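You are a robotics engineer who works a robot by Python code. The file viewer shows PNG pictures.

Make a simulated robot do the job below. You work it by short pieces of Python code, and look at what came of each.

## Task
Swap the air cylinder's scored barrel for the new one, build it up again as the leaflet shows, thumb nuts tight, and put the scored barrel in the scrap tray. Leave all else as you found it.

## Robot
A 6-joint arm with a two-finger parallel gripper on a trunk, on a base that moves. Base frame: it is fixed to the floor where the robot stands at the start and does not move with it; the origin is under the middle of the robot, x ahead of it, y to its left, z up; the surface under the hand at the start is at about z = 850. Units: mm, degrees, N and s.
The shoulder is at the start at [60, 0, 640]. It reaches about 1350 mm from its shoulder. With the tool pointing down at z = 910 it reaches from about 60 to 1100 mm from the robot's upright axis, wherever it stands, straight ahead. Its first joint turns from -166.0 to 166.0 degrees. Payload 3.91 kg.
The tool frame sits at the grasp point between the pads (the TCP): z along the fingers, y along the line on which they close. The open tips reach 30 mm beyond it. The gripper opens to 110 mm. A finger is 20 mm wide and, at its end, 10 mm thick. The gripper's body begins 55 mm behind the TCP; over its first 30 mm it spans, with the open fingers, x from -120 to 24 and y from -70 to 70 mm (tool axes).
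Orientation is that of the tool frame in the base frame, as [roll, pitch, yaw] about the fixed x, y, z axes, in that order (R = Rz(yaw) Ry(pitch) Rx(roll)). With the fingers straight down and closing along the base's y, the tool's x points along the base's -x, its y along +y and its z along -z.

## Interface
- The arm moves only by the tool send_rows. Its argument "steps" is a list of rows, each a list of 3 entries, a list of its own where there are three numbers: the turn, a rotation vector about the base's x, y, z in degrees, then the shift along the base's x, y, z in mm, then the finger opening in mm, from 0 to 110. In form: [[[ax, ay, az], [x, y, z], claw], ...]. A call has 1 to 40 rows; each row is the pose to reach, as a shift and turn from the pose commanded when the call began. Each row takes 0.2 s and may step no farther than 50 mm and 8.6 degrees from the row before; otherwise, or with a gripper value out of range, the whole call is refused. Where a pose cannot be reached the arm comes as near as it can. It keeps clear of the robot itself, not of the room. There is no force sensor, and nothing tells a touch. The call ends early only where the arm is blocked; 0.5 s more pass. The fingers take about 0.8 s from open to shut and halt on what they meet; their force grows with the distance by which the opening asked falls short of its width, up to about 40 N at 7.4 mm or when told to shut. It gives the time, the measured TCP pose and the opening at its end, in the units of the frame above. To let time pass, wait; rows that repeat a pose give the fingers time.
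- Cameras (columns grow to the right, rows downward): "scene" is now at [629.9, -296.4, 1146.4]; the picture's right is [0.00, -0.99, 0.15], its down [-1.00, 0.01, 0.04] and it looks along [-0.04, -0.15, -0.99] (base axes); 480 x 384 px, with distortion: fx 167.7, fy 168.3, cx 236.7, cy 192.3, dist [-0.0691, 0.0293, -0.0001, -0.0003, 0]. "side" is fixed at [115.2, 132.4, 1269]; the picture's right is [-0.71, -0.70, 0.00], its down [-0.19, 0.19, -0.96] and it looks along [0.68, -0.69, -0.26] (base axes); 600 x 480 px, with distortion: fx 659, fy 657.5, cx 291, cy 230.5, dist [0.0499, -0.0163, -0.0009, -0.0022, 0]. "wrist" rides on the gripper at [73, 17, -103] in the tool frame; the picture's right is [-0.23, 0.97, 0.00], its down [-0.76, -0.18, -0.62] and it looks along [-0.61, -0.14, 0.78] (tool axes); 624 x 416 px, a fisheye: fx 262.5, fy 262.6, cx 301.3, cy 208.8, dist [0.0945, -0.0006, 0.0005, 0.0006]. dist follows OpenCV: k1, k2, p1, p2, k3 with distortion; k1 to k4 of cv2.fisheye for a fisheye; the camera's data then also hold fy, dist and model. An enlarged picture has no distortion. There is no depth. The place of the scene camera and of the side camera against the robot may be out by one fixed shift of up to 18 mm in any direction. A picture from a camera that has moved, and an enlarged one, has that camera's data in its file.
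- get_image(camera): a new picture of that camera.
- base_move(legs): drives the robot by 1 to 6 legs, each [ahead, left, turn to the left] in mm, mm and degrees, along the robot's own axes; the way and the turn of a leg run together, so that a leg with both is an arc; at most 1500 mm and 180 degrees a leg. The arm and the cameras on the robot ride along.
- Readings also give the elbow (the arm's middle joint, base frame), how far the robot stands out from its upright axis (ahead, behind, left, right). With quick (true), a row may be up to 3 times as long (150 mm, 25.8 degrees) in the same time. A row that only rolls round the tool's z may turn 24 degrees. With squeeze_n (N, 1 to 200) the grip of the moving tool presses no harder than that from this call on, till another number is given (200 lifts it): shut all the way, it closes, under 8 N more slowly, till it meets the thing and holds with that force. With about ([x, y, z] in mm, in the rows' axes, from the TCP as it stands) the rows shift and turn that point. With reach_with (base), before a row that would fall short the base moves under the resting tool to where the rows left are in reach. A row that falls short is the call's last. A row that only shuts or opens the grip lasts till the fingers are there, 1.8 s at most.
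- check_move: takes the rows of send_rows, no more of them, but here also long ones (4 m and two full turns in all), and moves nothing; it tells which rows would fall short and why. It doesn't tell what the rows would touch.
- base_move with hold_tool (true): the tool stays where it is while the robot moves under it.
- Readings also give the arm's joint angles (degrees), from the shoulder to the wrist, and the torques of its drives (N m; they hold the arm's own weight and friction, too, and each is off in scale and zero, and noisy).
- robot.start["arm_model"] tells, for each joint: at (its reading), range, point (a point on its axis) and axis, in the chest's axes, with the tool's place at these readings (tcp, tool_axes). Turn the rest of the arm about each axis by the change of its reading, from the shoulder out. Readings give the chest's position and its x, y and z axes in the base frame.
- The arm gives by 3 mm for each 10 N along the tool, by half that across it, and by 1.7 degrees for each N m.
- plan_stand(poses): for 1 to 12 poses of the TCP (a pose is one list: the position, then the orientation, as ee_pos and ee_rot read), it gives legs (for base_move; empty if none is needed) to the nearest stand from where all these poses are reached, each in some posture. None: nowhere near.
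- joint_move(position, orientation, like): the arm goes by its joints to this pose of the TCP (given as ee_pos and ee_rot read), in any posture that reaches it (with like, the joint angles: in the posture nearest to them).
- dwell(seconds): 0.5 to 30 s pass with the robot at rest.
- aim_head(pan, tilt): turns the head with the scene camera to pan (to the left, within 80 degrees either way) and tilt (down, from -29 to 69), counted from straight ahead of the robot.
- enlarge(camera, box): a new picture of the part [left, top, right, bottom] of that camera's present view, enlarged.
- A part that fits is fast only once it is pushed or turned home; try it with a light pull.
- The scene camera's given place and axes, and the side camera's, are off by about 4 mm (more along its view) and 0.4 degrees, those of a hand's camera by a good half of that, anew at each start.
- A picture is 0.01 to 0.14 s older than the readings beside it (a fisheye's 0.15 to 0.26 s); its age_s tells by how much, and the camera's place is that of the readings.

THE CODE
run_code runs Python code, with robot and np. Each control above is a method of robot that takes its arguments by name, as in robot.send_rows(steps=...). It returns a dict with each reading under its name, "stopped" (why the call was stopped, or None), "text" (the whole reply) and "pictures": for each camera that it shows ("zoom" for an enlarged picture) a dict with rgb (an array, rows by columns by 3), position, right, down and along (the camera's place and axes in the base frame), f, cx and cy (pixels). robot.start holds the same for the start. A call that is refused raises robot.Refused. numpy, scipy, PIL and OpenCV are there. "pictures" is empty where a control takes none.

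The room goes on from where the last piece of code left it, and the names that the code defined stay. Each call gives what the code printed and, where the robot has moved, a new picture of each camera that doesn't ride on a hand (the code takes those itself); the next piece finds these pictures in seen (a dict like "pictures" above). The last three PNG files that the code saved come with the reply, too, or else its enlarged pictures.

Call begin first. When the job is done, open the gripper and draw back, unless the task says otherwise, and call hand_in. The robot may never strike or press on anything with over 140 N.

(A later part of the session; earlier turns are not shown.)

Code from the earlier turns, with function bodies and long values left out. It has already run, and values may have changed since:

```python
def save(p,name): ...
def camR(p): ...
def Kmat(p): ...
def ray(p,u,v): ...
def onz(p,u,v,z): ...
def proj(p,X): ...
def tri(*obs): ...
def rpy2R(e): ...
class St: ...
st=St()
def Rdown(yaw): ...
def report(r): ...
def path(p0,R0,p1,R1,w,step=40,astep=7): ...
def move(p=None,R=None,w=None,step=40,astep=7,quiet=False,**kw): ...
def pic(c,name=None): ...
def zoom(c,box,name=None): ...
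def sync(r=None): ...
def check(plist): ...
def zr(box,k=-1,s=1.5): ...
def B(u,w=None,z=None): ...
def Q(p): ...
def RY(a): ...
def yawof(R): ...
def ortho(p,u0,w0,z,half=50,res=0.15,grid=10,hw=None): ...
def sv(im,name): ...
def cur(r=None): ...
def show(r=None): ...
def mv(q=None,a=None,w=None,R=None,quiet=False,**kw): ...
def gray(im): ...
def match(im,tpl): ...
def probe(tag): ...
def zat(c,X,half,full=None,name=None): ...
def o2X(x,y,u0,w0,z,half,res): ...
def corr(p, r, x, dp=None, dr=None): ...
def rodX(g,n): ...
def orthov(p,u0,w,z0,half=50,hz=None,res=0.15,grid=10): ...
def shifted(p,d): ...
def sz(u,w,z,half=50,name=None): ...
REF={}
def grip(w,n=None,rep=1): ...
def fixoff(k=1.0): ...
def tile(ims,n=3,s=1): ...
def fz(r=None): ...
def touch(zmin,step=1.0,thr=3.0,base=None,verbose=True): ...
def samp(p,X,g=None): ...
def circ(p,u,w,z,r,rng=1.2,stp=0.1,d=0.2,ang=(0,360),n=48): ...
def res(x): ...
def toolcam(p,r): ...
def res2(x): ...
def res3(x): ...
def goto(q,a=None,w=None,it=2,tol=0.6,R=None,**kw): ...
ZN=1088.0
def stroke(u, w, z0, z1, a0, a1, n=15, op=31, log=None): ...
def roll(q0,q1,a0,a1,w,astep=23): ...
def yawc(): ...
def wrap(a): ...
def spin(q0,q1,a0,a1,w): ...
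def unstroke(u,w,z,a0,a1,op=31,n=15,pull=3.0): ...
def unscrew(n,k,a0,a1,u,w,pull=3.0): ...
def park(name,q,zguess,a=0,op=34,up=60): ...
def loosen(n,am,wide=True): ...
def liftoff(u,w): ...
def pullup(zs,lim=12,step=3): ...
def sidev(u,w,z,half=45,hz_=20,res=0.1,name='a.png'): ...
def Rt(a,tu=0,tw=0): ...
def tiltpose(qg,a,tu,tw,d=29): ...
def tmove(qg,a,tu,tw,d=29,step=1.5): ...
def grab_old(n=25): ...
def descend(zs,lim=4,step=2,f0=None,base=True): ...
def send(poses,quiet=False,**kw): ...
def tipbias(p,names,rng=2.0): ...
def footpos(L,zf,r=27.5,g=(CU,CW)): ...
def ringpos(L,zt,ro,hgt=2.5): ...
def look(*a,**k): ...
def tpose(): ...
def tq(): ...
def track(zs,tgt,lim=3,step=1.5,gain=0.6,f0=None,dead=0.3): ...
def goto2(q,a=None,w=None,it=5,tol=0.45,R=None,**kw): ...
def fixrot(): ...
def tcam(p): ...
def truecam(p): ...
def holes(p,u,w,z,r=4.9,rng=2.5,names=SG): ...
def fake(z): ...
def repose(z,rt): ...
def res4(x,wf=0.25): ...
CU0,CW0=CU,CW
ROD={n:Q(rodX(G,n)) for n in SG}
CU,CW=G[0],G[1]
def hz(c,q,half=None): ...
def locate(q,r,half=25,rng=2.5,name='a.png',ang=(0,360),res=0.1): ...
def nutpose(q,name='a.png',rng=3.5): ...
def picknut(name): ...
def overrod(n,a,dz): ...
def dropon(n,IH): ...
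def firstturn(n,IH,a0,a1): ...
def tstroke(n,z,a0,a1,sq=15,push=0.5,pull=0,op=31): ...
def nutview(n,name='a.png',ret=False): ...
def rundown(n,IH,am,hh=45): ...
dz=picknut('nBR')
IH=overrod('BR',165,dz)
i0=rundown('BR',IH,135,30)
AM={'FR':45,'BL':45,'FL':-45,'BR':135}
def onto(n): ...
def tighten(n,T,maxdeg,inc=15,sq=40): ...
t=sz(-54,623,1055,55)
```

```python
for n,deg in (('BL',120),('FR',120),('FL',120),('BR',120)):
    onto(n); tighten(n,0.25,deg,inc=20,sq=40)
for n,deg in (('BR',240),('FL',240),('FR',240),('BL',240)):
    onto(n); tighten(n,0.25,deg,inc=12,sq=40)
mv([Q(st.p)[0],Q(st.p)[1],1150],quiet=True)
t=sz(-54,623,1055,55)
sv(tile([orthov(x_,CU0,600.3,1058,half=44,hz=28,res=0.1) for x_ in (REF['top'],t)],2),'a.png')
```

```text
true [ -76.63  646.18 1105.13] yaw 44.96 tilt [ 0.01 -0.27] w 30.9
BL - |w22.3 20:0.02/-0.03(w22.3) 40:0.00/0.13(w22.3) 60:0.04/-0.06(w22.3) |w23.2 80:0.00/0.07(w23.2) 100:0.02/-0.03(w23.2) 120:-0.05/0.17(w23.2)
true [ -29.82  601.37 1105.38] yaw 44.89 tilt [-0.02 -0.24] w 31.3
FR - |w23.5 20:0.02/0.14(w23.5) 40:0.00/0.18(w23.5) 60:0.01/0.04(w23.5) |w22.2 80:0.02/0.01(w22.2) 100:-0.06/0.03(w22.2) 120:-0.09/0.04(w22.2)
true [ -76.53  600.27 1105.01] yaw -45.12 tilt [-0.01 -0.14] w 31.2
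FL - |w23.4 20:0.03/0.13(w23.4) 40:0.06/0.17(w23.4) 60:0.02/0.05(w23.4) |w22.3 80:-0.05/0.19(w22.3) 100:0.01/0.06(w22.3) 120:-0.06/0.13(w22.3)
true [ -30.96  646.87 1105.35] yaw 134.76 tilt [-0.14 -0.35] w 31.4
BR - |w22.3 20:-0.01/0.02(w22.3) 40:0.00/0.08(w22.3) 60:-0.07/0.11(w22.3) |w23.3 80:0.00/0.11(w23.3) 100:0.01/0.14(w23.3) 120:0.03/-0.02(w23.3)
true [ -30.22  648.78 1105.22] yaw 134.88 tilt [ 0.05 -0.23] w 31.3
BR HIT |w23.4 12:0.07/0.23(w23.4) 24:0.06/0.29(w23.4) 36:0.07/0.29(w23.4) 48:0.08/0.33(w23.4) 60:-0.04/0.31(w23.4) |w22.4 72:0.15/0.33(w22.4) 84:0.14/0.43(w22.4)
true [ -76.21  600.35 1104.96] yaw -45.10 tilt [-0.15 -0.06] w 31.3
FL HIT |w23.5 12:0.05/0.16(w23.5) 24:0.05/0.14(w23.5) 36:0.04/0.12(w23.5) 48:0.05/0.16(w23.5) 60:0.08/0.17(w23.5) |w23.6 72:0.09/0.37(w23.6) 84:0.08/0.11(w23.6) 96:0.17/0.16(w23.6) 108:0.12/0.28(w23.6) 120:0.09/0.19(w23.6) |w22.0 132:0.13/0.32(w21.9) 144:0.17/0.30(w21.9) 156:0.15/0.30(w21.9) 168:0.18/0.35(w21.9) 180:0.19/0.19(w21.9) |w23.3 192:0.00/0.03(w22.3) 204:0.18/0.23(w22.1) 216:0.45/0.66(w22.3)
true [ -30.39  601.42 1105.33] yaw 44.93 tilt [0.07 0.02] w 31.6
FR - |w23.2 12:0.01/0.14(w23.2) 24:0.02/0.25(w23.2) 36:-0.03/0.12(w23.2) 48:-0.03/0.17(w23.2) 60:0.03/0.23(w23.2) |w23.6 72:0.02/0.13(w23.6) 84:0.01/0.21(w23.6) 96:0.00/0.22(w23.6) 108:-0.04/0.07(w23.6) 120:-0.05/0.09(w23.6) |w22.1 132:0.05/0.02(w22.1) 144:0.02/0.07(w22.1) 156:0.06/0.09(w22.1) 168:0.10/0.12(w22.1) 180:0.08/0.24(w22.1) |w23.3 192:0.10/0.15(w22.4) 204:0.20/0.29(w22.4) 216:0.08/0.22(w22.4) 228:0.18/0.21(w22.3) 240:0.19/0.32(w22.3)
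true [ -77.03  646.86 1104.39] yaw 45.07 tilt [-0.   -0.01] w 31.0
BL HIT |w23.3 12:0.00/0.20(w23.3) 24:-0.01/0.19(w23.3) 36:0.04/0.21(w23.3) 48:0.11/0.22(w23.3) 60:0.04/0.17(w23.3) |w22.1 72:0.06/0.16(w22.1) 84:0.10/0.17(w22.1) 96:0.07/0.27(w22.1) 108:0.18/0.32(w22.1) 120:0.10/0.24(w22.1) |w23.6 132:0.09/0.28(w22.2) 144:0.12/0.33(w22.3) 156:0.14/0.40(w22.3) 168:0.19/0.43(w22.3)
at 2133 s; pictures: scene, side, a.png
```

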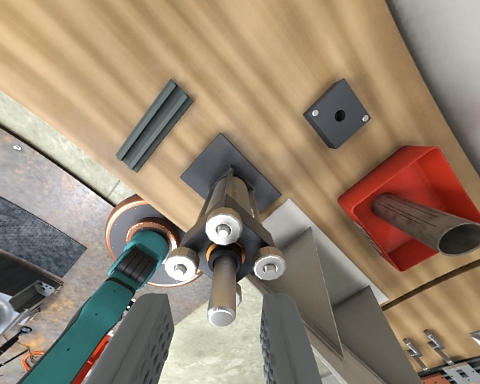

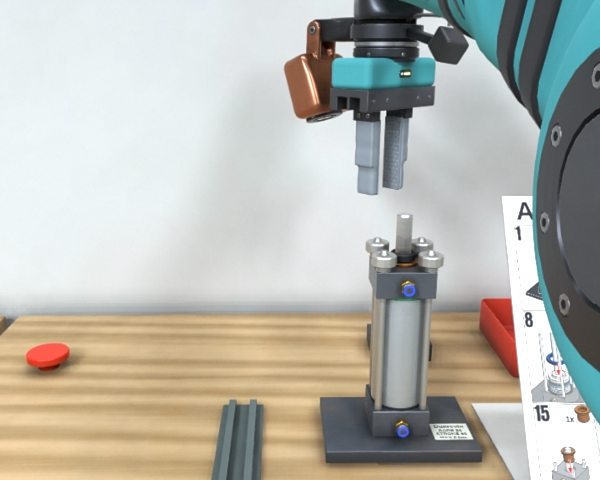

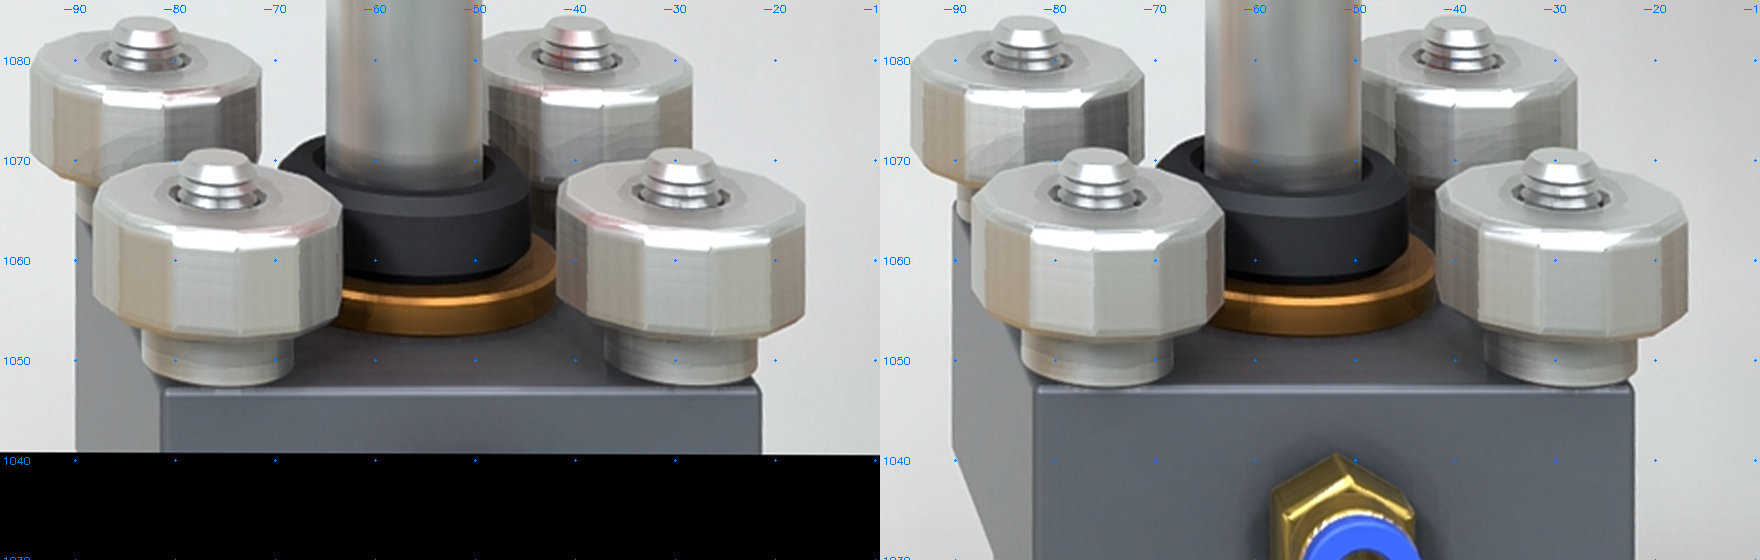

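```python
for n,deg in (('BL',120),('FR',120),('BR',180),('FL',30)):
    onto(n); tighten(n,0.55,deg,inc=5,sq=40)
mv([Q(st.p)[0],Q(st.p)[1],1150],quiet=True)
t=sz(-54,623,1055,55)
sv(tile([orthov(x_,CU0,600.3,1058,half=44,hz=28,res=0.1) for x_ in (REF['top'],t)],2),'a.png')
```

```text
true [ -76.36  645.95 1104.97] yaw 44.98 tilt [-0.09 -0.18] w 31.4
BL HIT |w22.4 5:0.17/0.46(w22.3) 10:0.21/0.42(w22.3) 15:0.20/0.39(w22.3) 20:0.18/0.38(w22.3) 25:0.25/0.38(w22.3) 30:0.19/0.39(w22.3) 35:0.20/0.46(w22.3) 40:0.29/0.55(w22.3) 45:0.35/0.59(w22.3) 50:0.36/0.41(w22.3) 55:0.30/0.55(w22.3) 60:0.33/0.76(w22.3) |w23.2 65:-0.01/0.18(w22.7) 70:-0.01/0.11(w22.3) 75:0.39/0.51(w22.0) 80:0.37/0.68(w22.0) 85:0.41/0.58(w22.0) 90:0.38/0.53(w22.3) 95:0.45/0.74(w22.3)
true [ -29.07  602.01 1104.19] yaw 44.79 tilt [0.17 0.05] w 31.3
FR - |w23.4 5:0.03/0.17(w23.2) 10:-0.18/0.22(w22.6) 15:0.22/0.40(w22.2) 20:0.30/0.48(w22.2) 25:0.17/0.57(w22.2) 30:0.27/0.56(w22.2) 35:0.32/0.63(w22.2) 40:0.28/0.46(w22.2) 45:0.31/0.59(w22.2) 50:0.36/0.52(w22.2) 55:0.29/0.62(w22.3) 60:0.39/0.60(w22.3) |w23.1 65:-0.09/0.19(w22.8) 70:0.00/0.02(w22.5) 75:0.40/0.70(w22.1) 80:0.41/0.66(w22.3) 85:0.34/0.39(w22.3) 90:0.38/0.72(w22.3) 95:0.41/0.62(w22.3) 100:0.50/0.56(w22.4) 105:0.36/0.64(w22.4) 110:0.43/0.56(w22.8) 115:0.37/0.52(w23.2) 120:0.40/0.67(w23.7)
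true [ -31.19  647.55 1105.78] yaw 134.97 tilt [-0.06  0.06] w 31.5
BR HIT |w23.7 5:0.10/0.34(w23.7) 10:0.11/0.29(w23.7) 15:0.17/0.22(w23.7) 20:0.08/0.33(w23.7) 25:0.19/0.38(w23.7) 30:0.03/0.29(w23.7) 35:0.13/0.13(w23.7) 40:0.01/0.37(w23.2) 45:-0.08/-0.03(w22.7) 50:0.14/0.43(w22.0) 55:0.20/0.36(w21.9) 60:0.14/0.39(w22.0) |w23.5 65:0.01/0.27(w23.5) 70:-0.12/-0.07(w22.5) 75:0.16/0.28(w22.2) 80:0.19/0.26(w22.1) 85:0.19/0.25(w22.1) 90:0.25/0.27(w22.1) 95:0.26/0.31(w22.2) 100:0.27/0.35(w22.2) 105:0.33/0.36(w22.2) 110:0.51/0.56(w22.3) 115:0.46/0.67(w23.1) 120:0.42/0.55(w23.4) |w22.3 125:0.54/0.68(w22.5)
true [ -75.94  600.37 1105.33] yaw -45.11 tilt [ 0.06 -0.23] w 31.5
FL - |w23.5 5:0.30/0.43(w23.6) 10:0.26/0.51(w24.0) 15:0.09/0.49(w24.0) 20:0.08/0.15(w23.2) 25:-0.11/0.25(w22.8) 30:-0.01/0.09(w22.3)
at 2241 s; pictures: scene, side, a.png
```

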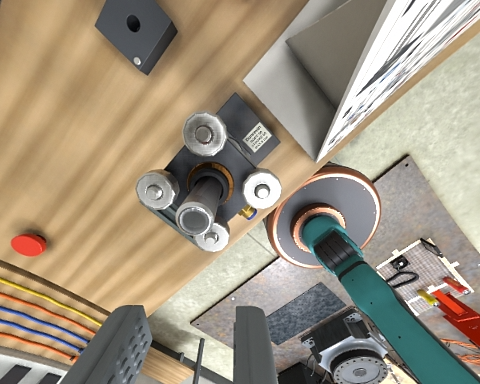

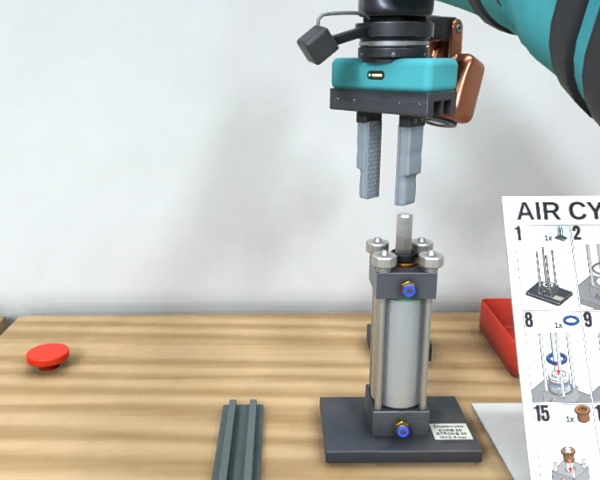

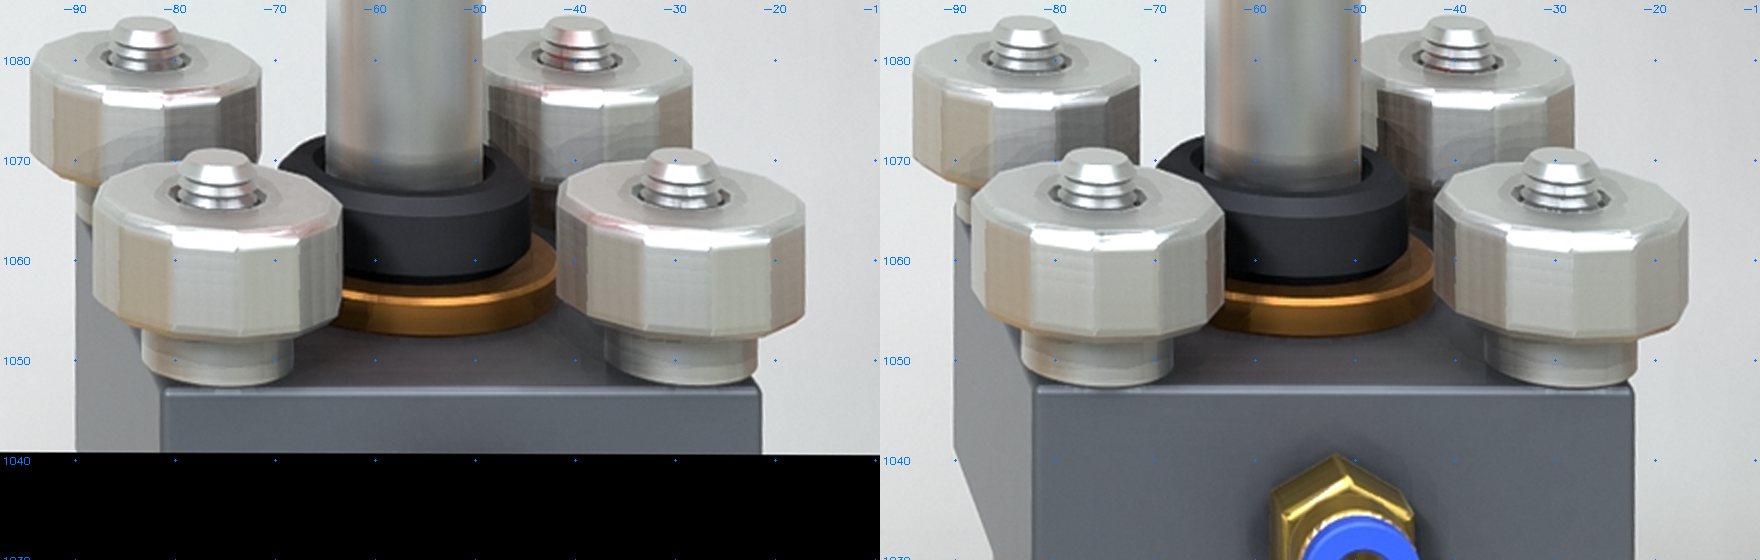

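```python
for n in ('FL','BL','FR','BR'):
    onto(n); tighten(n,0.9,60,inc=5,sq=40)
mv([Q(st.p)[0],Q(st.p)[1],1150],quiet=True); mv([CU,CW,1160],0,quiet=True)
t2=sz(-54,623,1055,55)
sv(tile([orthov(x_,CU0,600.3,1058,half=44,hz=28,res=0.1) for x_ in (t,t2)],2),'a.png')
```

```text
true [ -76.    600.8  1104.59] yaw -45.04 tilt [-0.1  -0.25] w 31.1
FL - |w23.3 5:0.32/0.54(w23.6) 10:0.18/0.44(w23.6) 15:0.22/0.36(w23.6) 20:0.09/0.21(w23.4) 25:-0.04/-0.01(w22.9) 30:-0.06/0.18(w22.4) 35:0.39/0.67(w22.1) 40:0.58/0.70(w22.9) 45:0.43/0.64(w23.4) 50:0.41/0.50(w23.9) 55:0.24/0.45(w23.9) 60:0.20/0.37(w24.0)
true [ -76.48  647.24 1105.39] yaw 44.71 tilt [ 0.07 -0.05] w 30.6
BL - |w23.2 5:0.38/0.46(w23.6) 10:0.21/0.54(w24.0) 15:0.13/0.41(w23.8) 20:0.15/0.29(w23.6) 25:0.00/0.10(w23.1) 30:-0.03/0.06(w22.2) 35:0.33/0.44(w22.2) 40:0.40/0.69(w22.3) 45:0.67/0.68(w22.4) 50:0.55/0.52(w23.0) 55:0.42/0.43(w23.4) 60:0.24/0.61(w23.7)
true [ -30.37  601.14 1105.31] yaw 44.95 tilt [-0.12  0.2 ] w 30.5
FR - |w22.1 5:0.42/0.82(w22.2) 10:0.49/0.68(w22.9) 15:0.41/0.52(w23.0) 20:0.33/0.65(w23.5) 25:0.35/0.37(w23.8) 30:0.16/0.38(w23.9) 35:0.15/0.22(w23.5) 40:0.05/0.09(w23.3) 45:-0.04/0.10(w22.7) 50:0.16/0.33(w22.3) 55:0.44/0.52(w22.3) 60:0.42/0.45(w22.7)
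true [ -30.28  647.81 1105.11] yaw 134.96 tilt [-0.32  0.02] w 31.0
BR - |w22.2 5:0.48/0.72(w22.2) 10:0.62/0.69(w22.9) 15:0.44/0.59(w23.4) 20:0.23/0.42(w23.6) 25:0.16/0.40(w23.7) 30:0.22/0.24(w23.6) 35:0.05/0.07(w23.4) 40:-0.10/0.10(w23.0) 45:0.10/0.14(w22.6) 50:0.53/0.71(w22.6) 55:0.59/0.72(w22.8) 60:0.31/0.47(w23.3)
at 2323 s; pictures: scene, side, a.png
```

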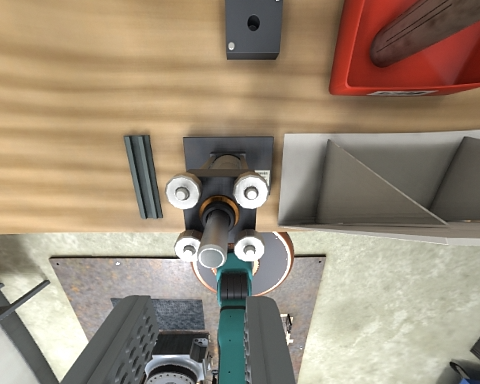

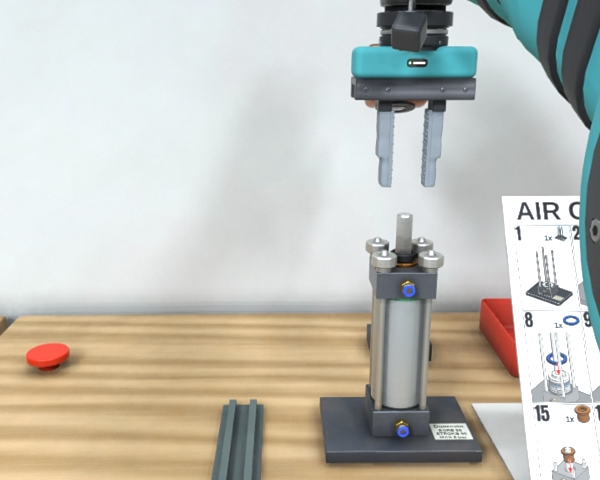

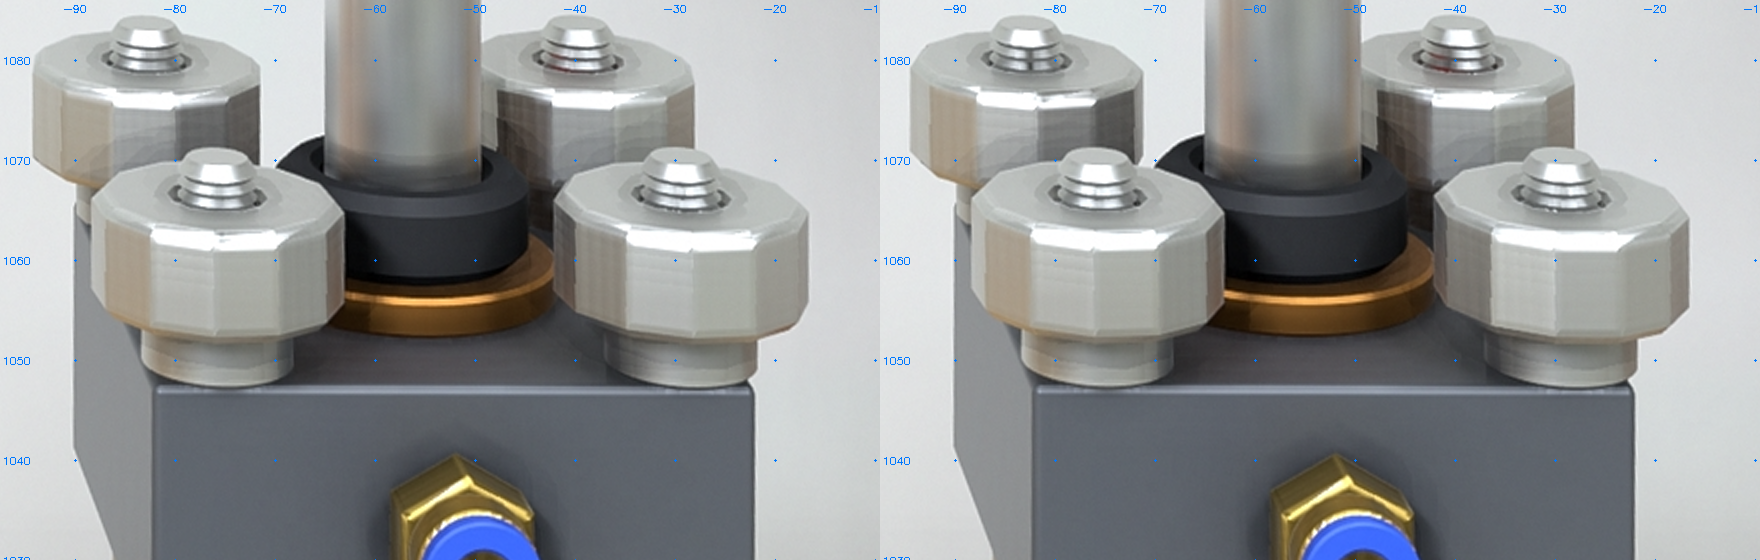

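```python
goto2([CU,CW,1150],0,44,step=15,it=2)
RT=locate([CU,CW,1102.2],6.6,half=14,res=0.06,name='c.png')
mv([-490,789,1150],0,74,quiet=True); goto2([-490,789,935],0,74,step=30,it=2)
KN=locate([-490,790,872],25.9,half=34,res=0.13,rng=3.5)
```

```text
true [ -53.57  624.04 1150.28] yaw -0.02 tilt [-0.02  0.16] w 44.5
  wrist [ -53.28  624.54 1102.2 ] 7.4
  scene [ -53.48  624.54 1102.2 ] 10.8
  tri [ -53.38  624.54 1102.22] [0.1, 0.1]
true [-490.99  789.2   935.68] yaw -0.02 tilt [-0.02  0.08] w 74.4
  wrist [-490.1  790.   872. ] 5.4
  scene [-489.6  789.3  872. ] 7.2
  tri [-489.84  789.74  872.46] [0.3, 0.3]
at 2332 s; pictures: scene, side, c.png, a.png
```

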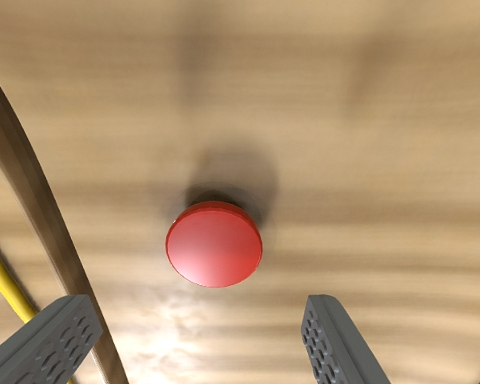

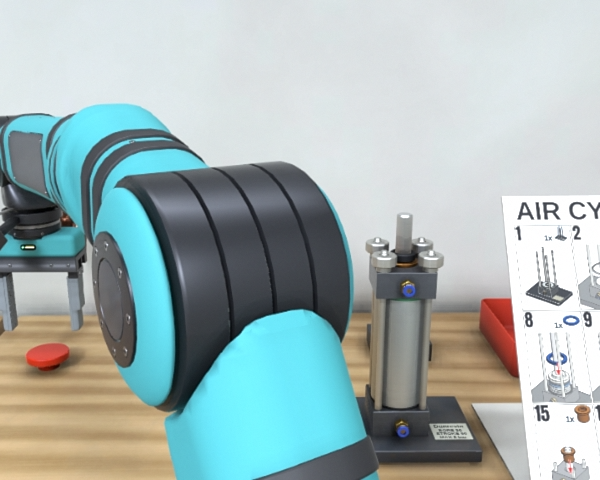

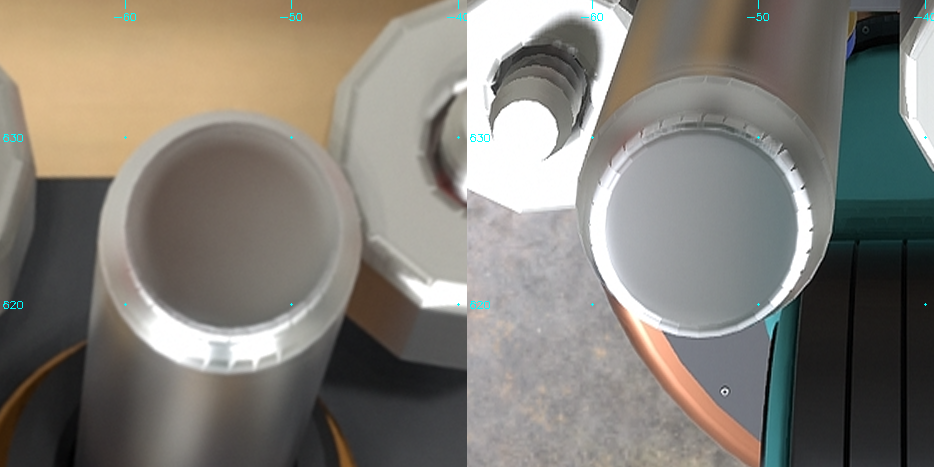

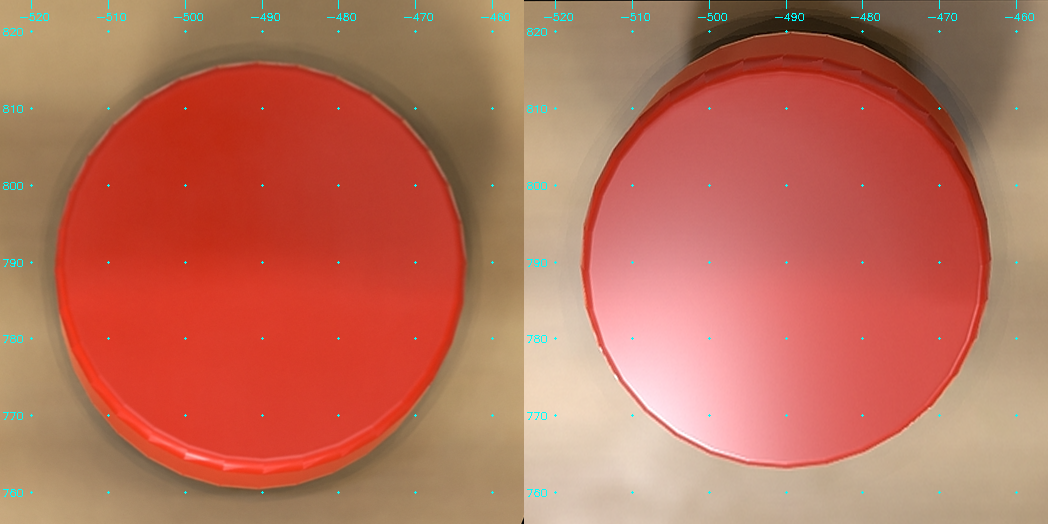

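```python
goto2([KN[0],KN[1]-0.3,905],0,70,step=8)
X=locate(KN,27,half=45,res=0.15)
goto2([KN[0],KN[1]-0.3,887.5],0,70,step=5)
print(fz())
pic('wrist','b.png')
```

```text
true [-489.58  789.03  905.28] yaw -0.03 tilt [-0.03  0.  ] w 70.4
  wrist [-489.84  788.34  872.46] 4.4
  scene [-488.94  791.24  872.46] 5.1
  tri [-489.51  789.14  870.88] [0.1, 0.1]
true [-489.44  789.74  887.69] yaw -0.03 tilt [-0.02 -0.01] w 70.4
[-64.48 -33.46]
at 2339 s; pictures: scene, side, a.png, b.png
```

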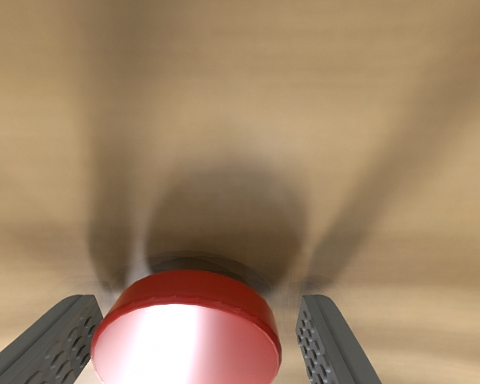

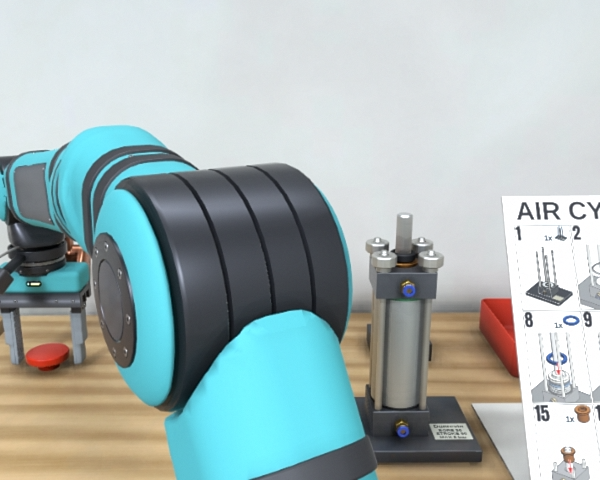

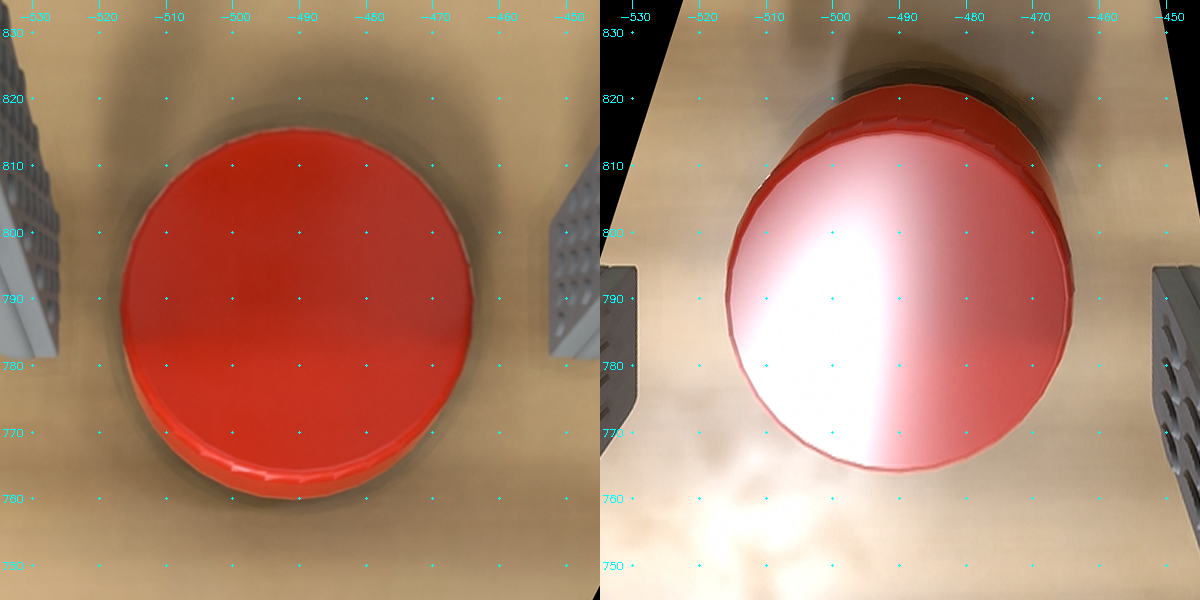

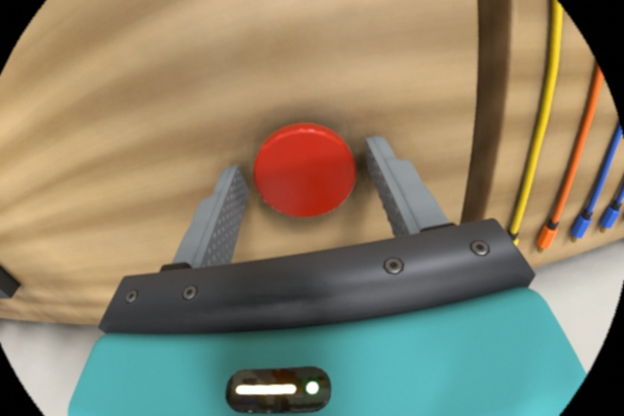

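```python
grip(0,35)
print(tq(), fz())
goto2([KN[0],KN[1]-0.3,920],0,step=6)
t=tq()
X=locate([t[0],t[1],t[2]-15.5],25.9,half=45,res=0.15)
print('offset',X-t)
pic('wrist','b.png')
```

```text
q [-488.54  790.05  886.5 ] cmd [-489.84  789.44  887.5 ] yaw -0.0 tilt(u,w) [ 0.  -0.2] w 52.9
[-488.59  788.97  887.61] [-62.96 -34.44]
true [-489.8   789.31  919.79] yaw -0.03 tilt [-0.03 -0.25] w 52.8
  wrist [-489.9   791.01  904.29] 5.2
  scene [-489.8   789.11  904.29] 5.2
  tri [-489.75  790.58  904.91] [0.2, 0.2]
offset [  0.05   1.27 -14.88]
at 2342 s; pictures: scene, side, a.png, b.png
```

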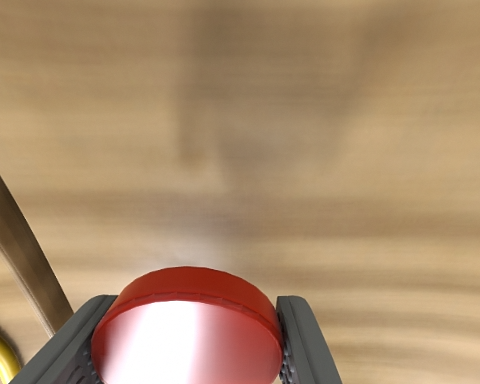

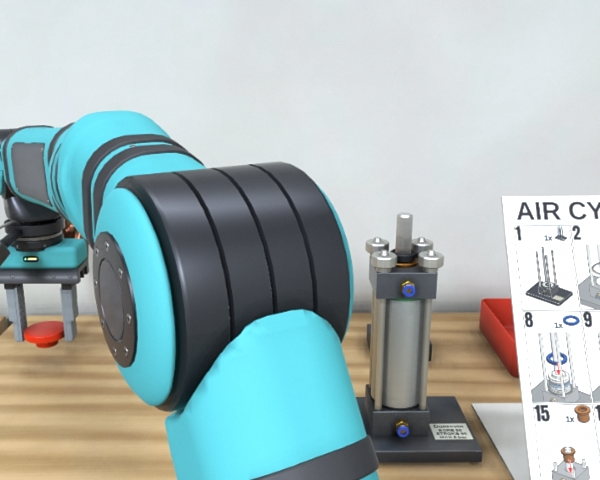

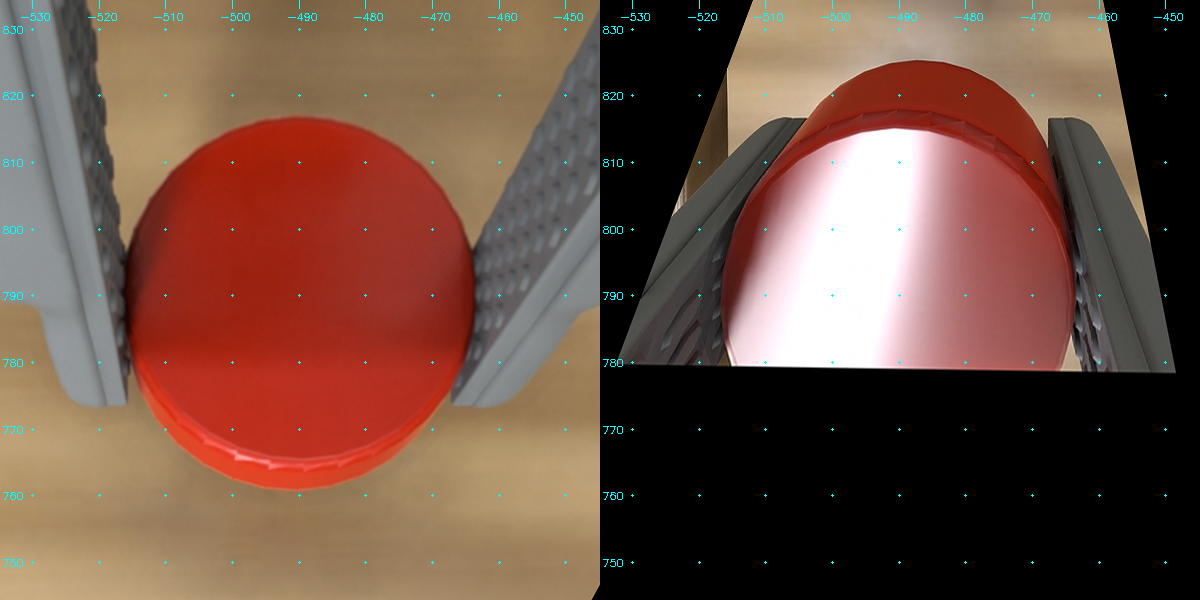

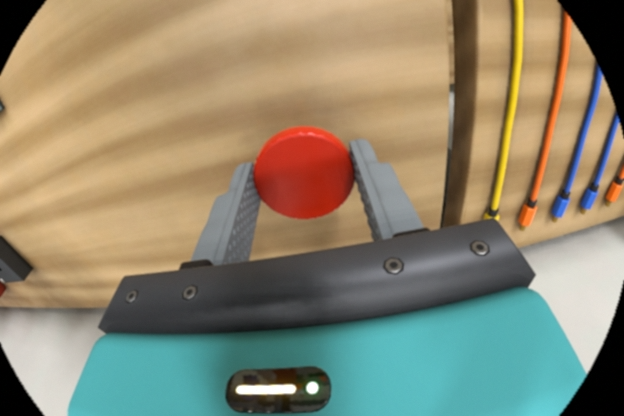

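```python
OFF=np.array([0.05,1.0])
mv([KN[0],KN[1],1000],0,step=20,quiet=True)
mv([-450,750,1180],0,step=20,quiet=True)
mv([RT[0]-OFF[0],RT[1]-OFF[1],1180],0,step=20,quiet=True)
goto2([RT[0]-OFF[0],RT[1]-OFF[1],1146],0,step=6)
t=tq()
X=locate([t[0],t[1],t[2]-15],25.9,half=45,res=0.15)
print('offset',X-t)
sidev(CU0,CW0,1108,half=45,hz_=35,res=0.1,name='b.png');
```

```text
true [ -53.53  623.72 1145.65] yaw -0.01 tilt [0.07 0.03] w 52.8
  wrist [ -53.63  624.72 1130.65] 6.1
  scene [ -53.73  624.72 1130.65] 4.9
  tri [ -53.68  624.72 1130.66] [0.0, 0.0]
offset [ -0.15   1.   -14.99]
at 2353 s; pictures: scene, side, a.png, b.png
```

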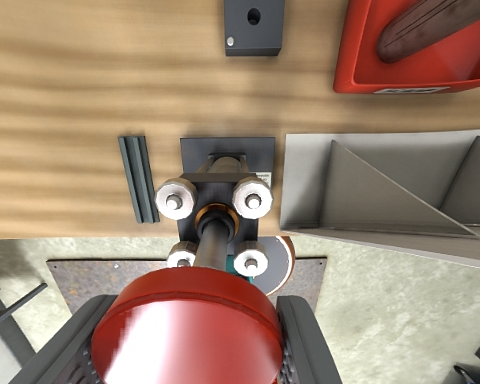

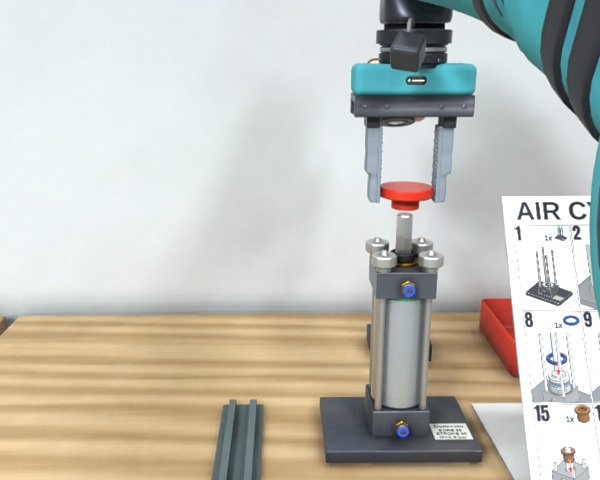

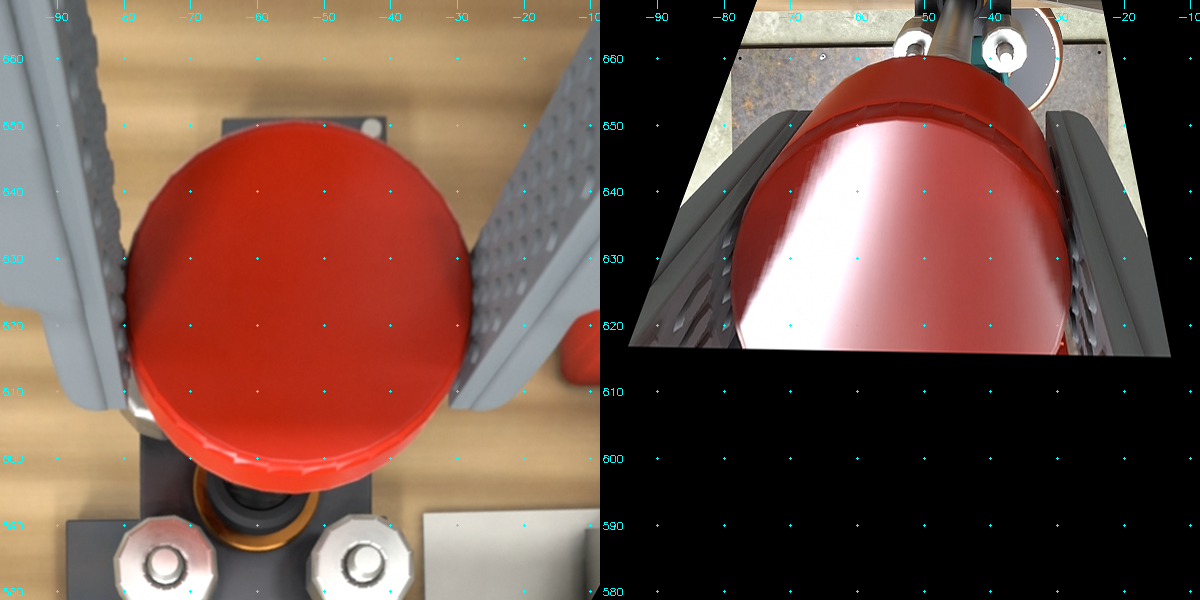

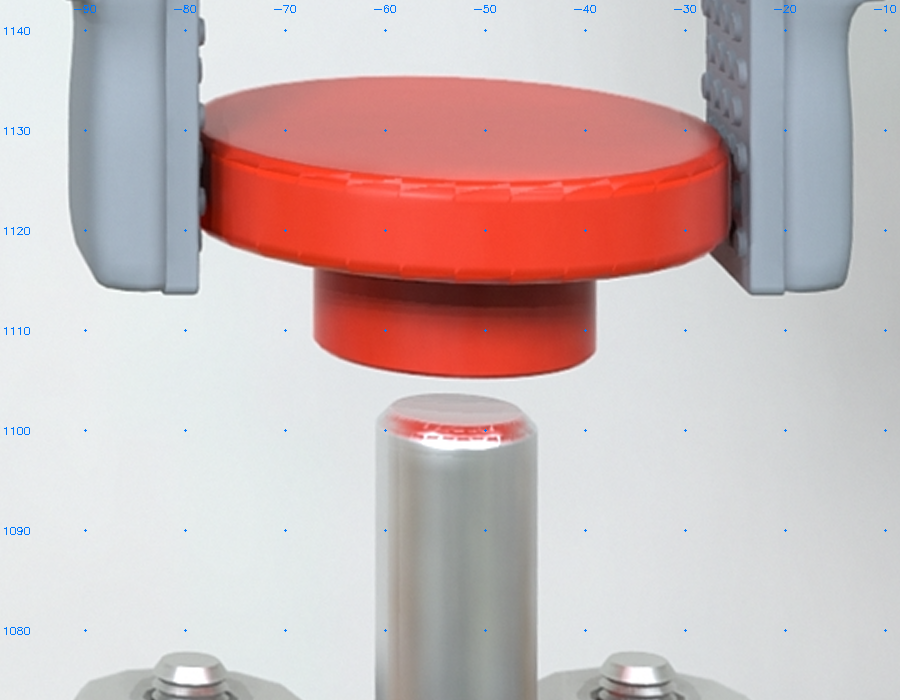

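```python
TG=np.array([RT[0]+0.1,RT[1]-1.0])
F0=fz(); print(F0)
ok=track(list(np.arange(1143,1125,-1.5)),TG,lim=6,f0=F0)
sidev(CU0,CW0,1100,half=45,hz_=35,res=0.1,name='b.png');
```

```text
[-44.12 -34.76]
[(1143.0, 1143.5, -0.3, -0.4, -0.4), (1141.5, 1141.8, -0.2, -0.4, 0.3), (1140.0, 1139.5, -0.2, 0.3, -0.5), (1138.5, 1139.8, 0.2, -0.3, -0.0), (1137.0, 1137.6, -0.1, -0.3, -0.7), (1135.5, 1136.5, 0.6, -0.4, 0.2), (1134.0, 1134.6, 0.2, 0.6, 1.0), (1132.5, 1133.0, -0.3, 0.5, 0.4), (1131.0, 1131.8, -0.6, 0.4, -0.5), (1129.5, 1129.3, -0.2, 0.4, -0.6), (1128.0, 1127.6, -0.2, -0.6, -1.2), (1126.5, 1127.1, 1.8, -0.7, 0.2)]
at 2362 s; pictures: scene, side, b.png
```

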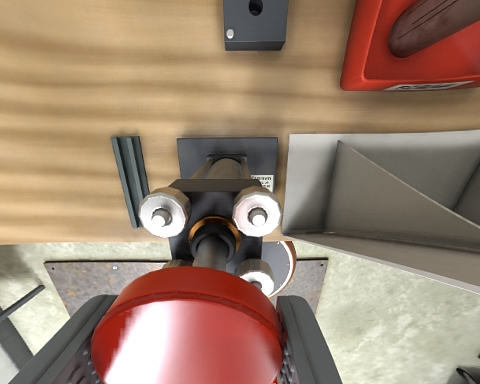

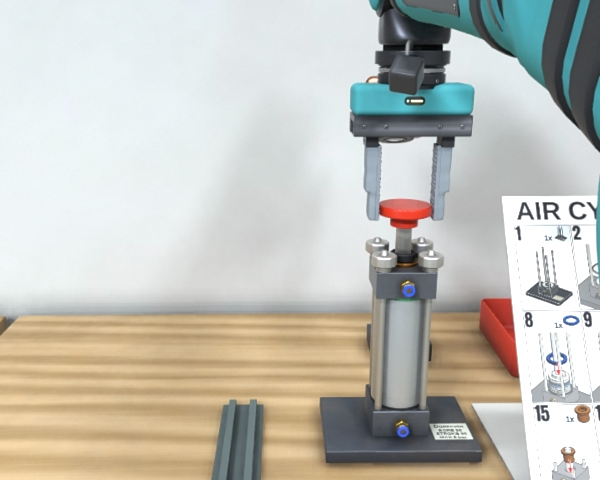

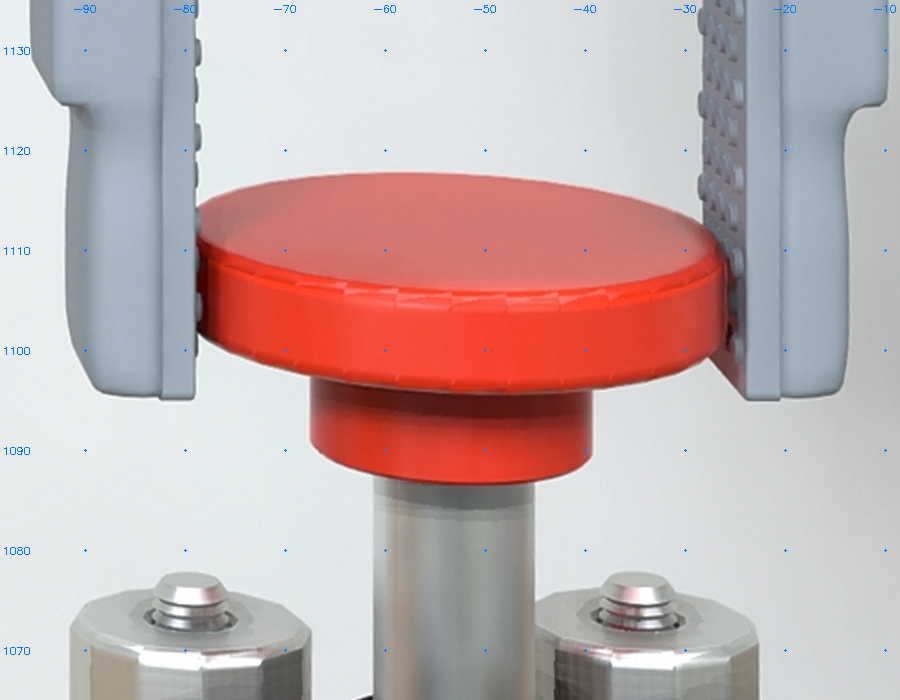

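```python
ok=track([1125,1123.5,1122,1120.5,1119,1118],TG,lim=20,f0=F0,gain=0.3)
im1=sidev(CU0,CW0,1095,half=40,hz_=35,res=0.1,name=None)
im0=orthov(REF['top'],CU0,CW0,1095,half=40,hz=35,res=0.1)
sv(np.hstack([im0,im1]),'b.png')
```

```text
[(1125.0, 1127.0, 3.2, -0.7, 0.2), (1123.5, 1127.2, 8.4, -0.4, 0.3), (1122.0, 1127.2, 12.6, -0.2, -0.5), (1120.5, 1127.1, 13.9, 0.0, 0.4), (1119.0, 1127.1, 18.0, -0.1, 0.1), (1118.0, 1127.1, 19.7, -0.2, -0.1)]
at 2366 s; pictures: scene, side, b.png
```

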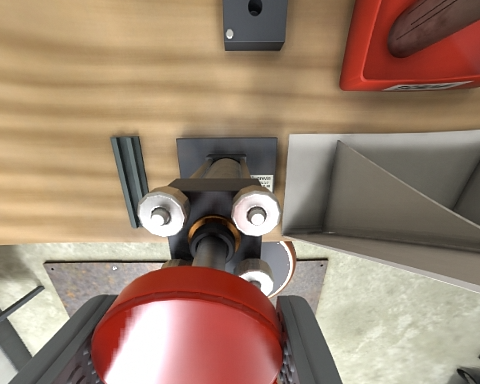

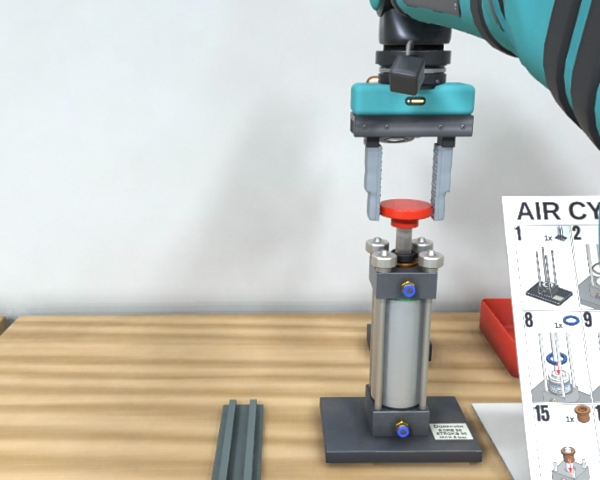

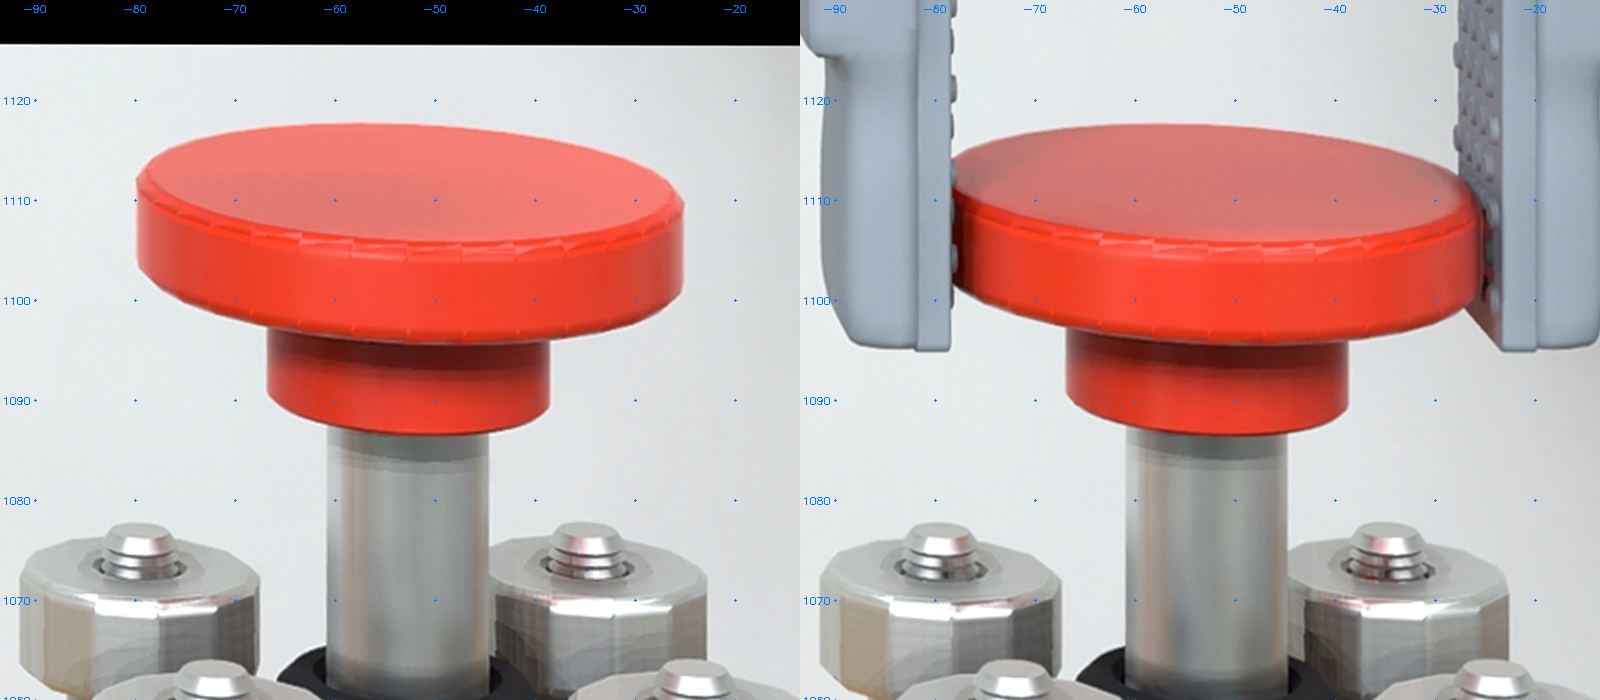

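```python
log=[]
q=Q(st.p)
for z in [1122,1126,1128,1130,1132,1134,1136]:
    mv([q[0],q[1],z],None,step=2,quiet=True); log.append((z,round(float(tq()[2]),1),round(float(np.mean(fz()-F0)),1)))
    if log[-1][2]<-9: break
print(log)
im1=sidev(CU0,CW0,1095,half=40,hz_=35,res=0.1,name=None)
sv(np.hstack([im0,im1]),'b.png')
```

```text
[(1122, 1127.1, 14.4), (1126, 1127.2, 5.6), (1128, 1127.3, -0.4), (1130, 1127.7, -5.1), (1132, 1130.3, -5.0), (1134, 1132.2, -4.9), (1136, 1134.7, -4.8)]
at 2370 s; pictures: scene, side, b.png
```

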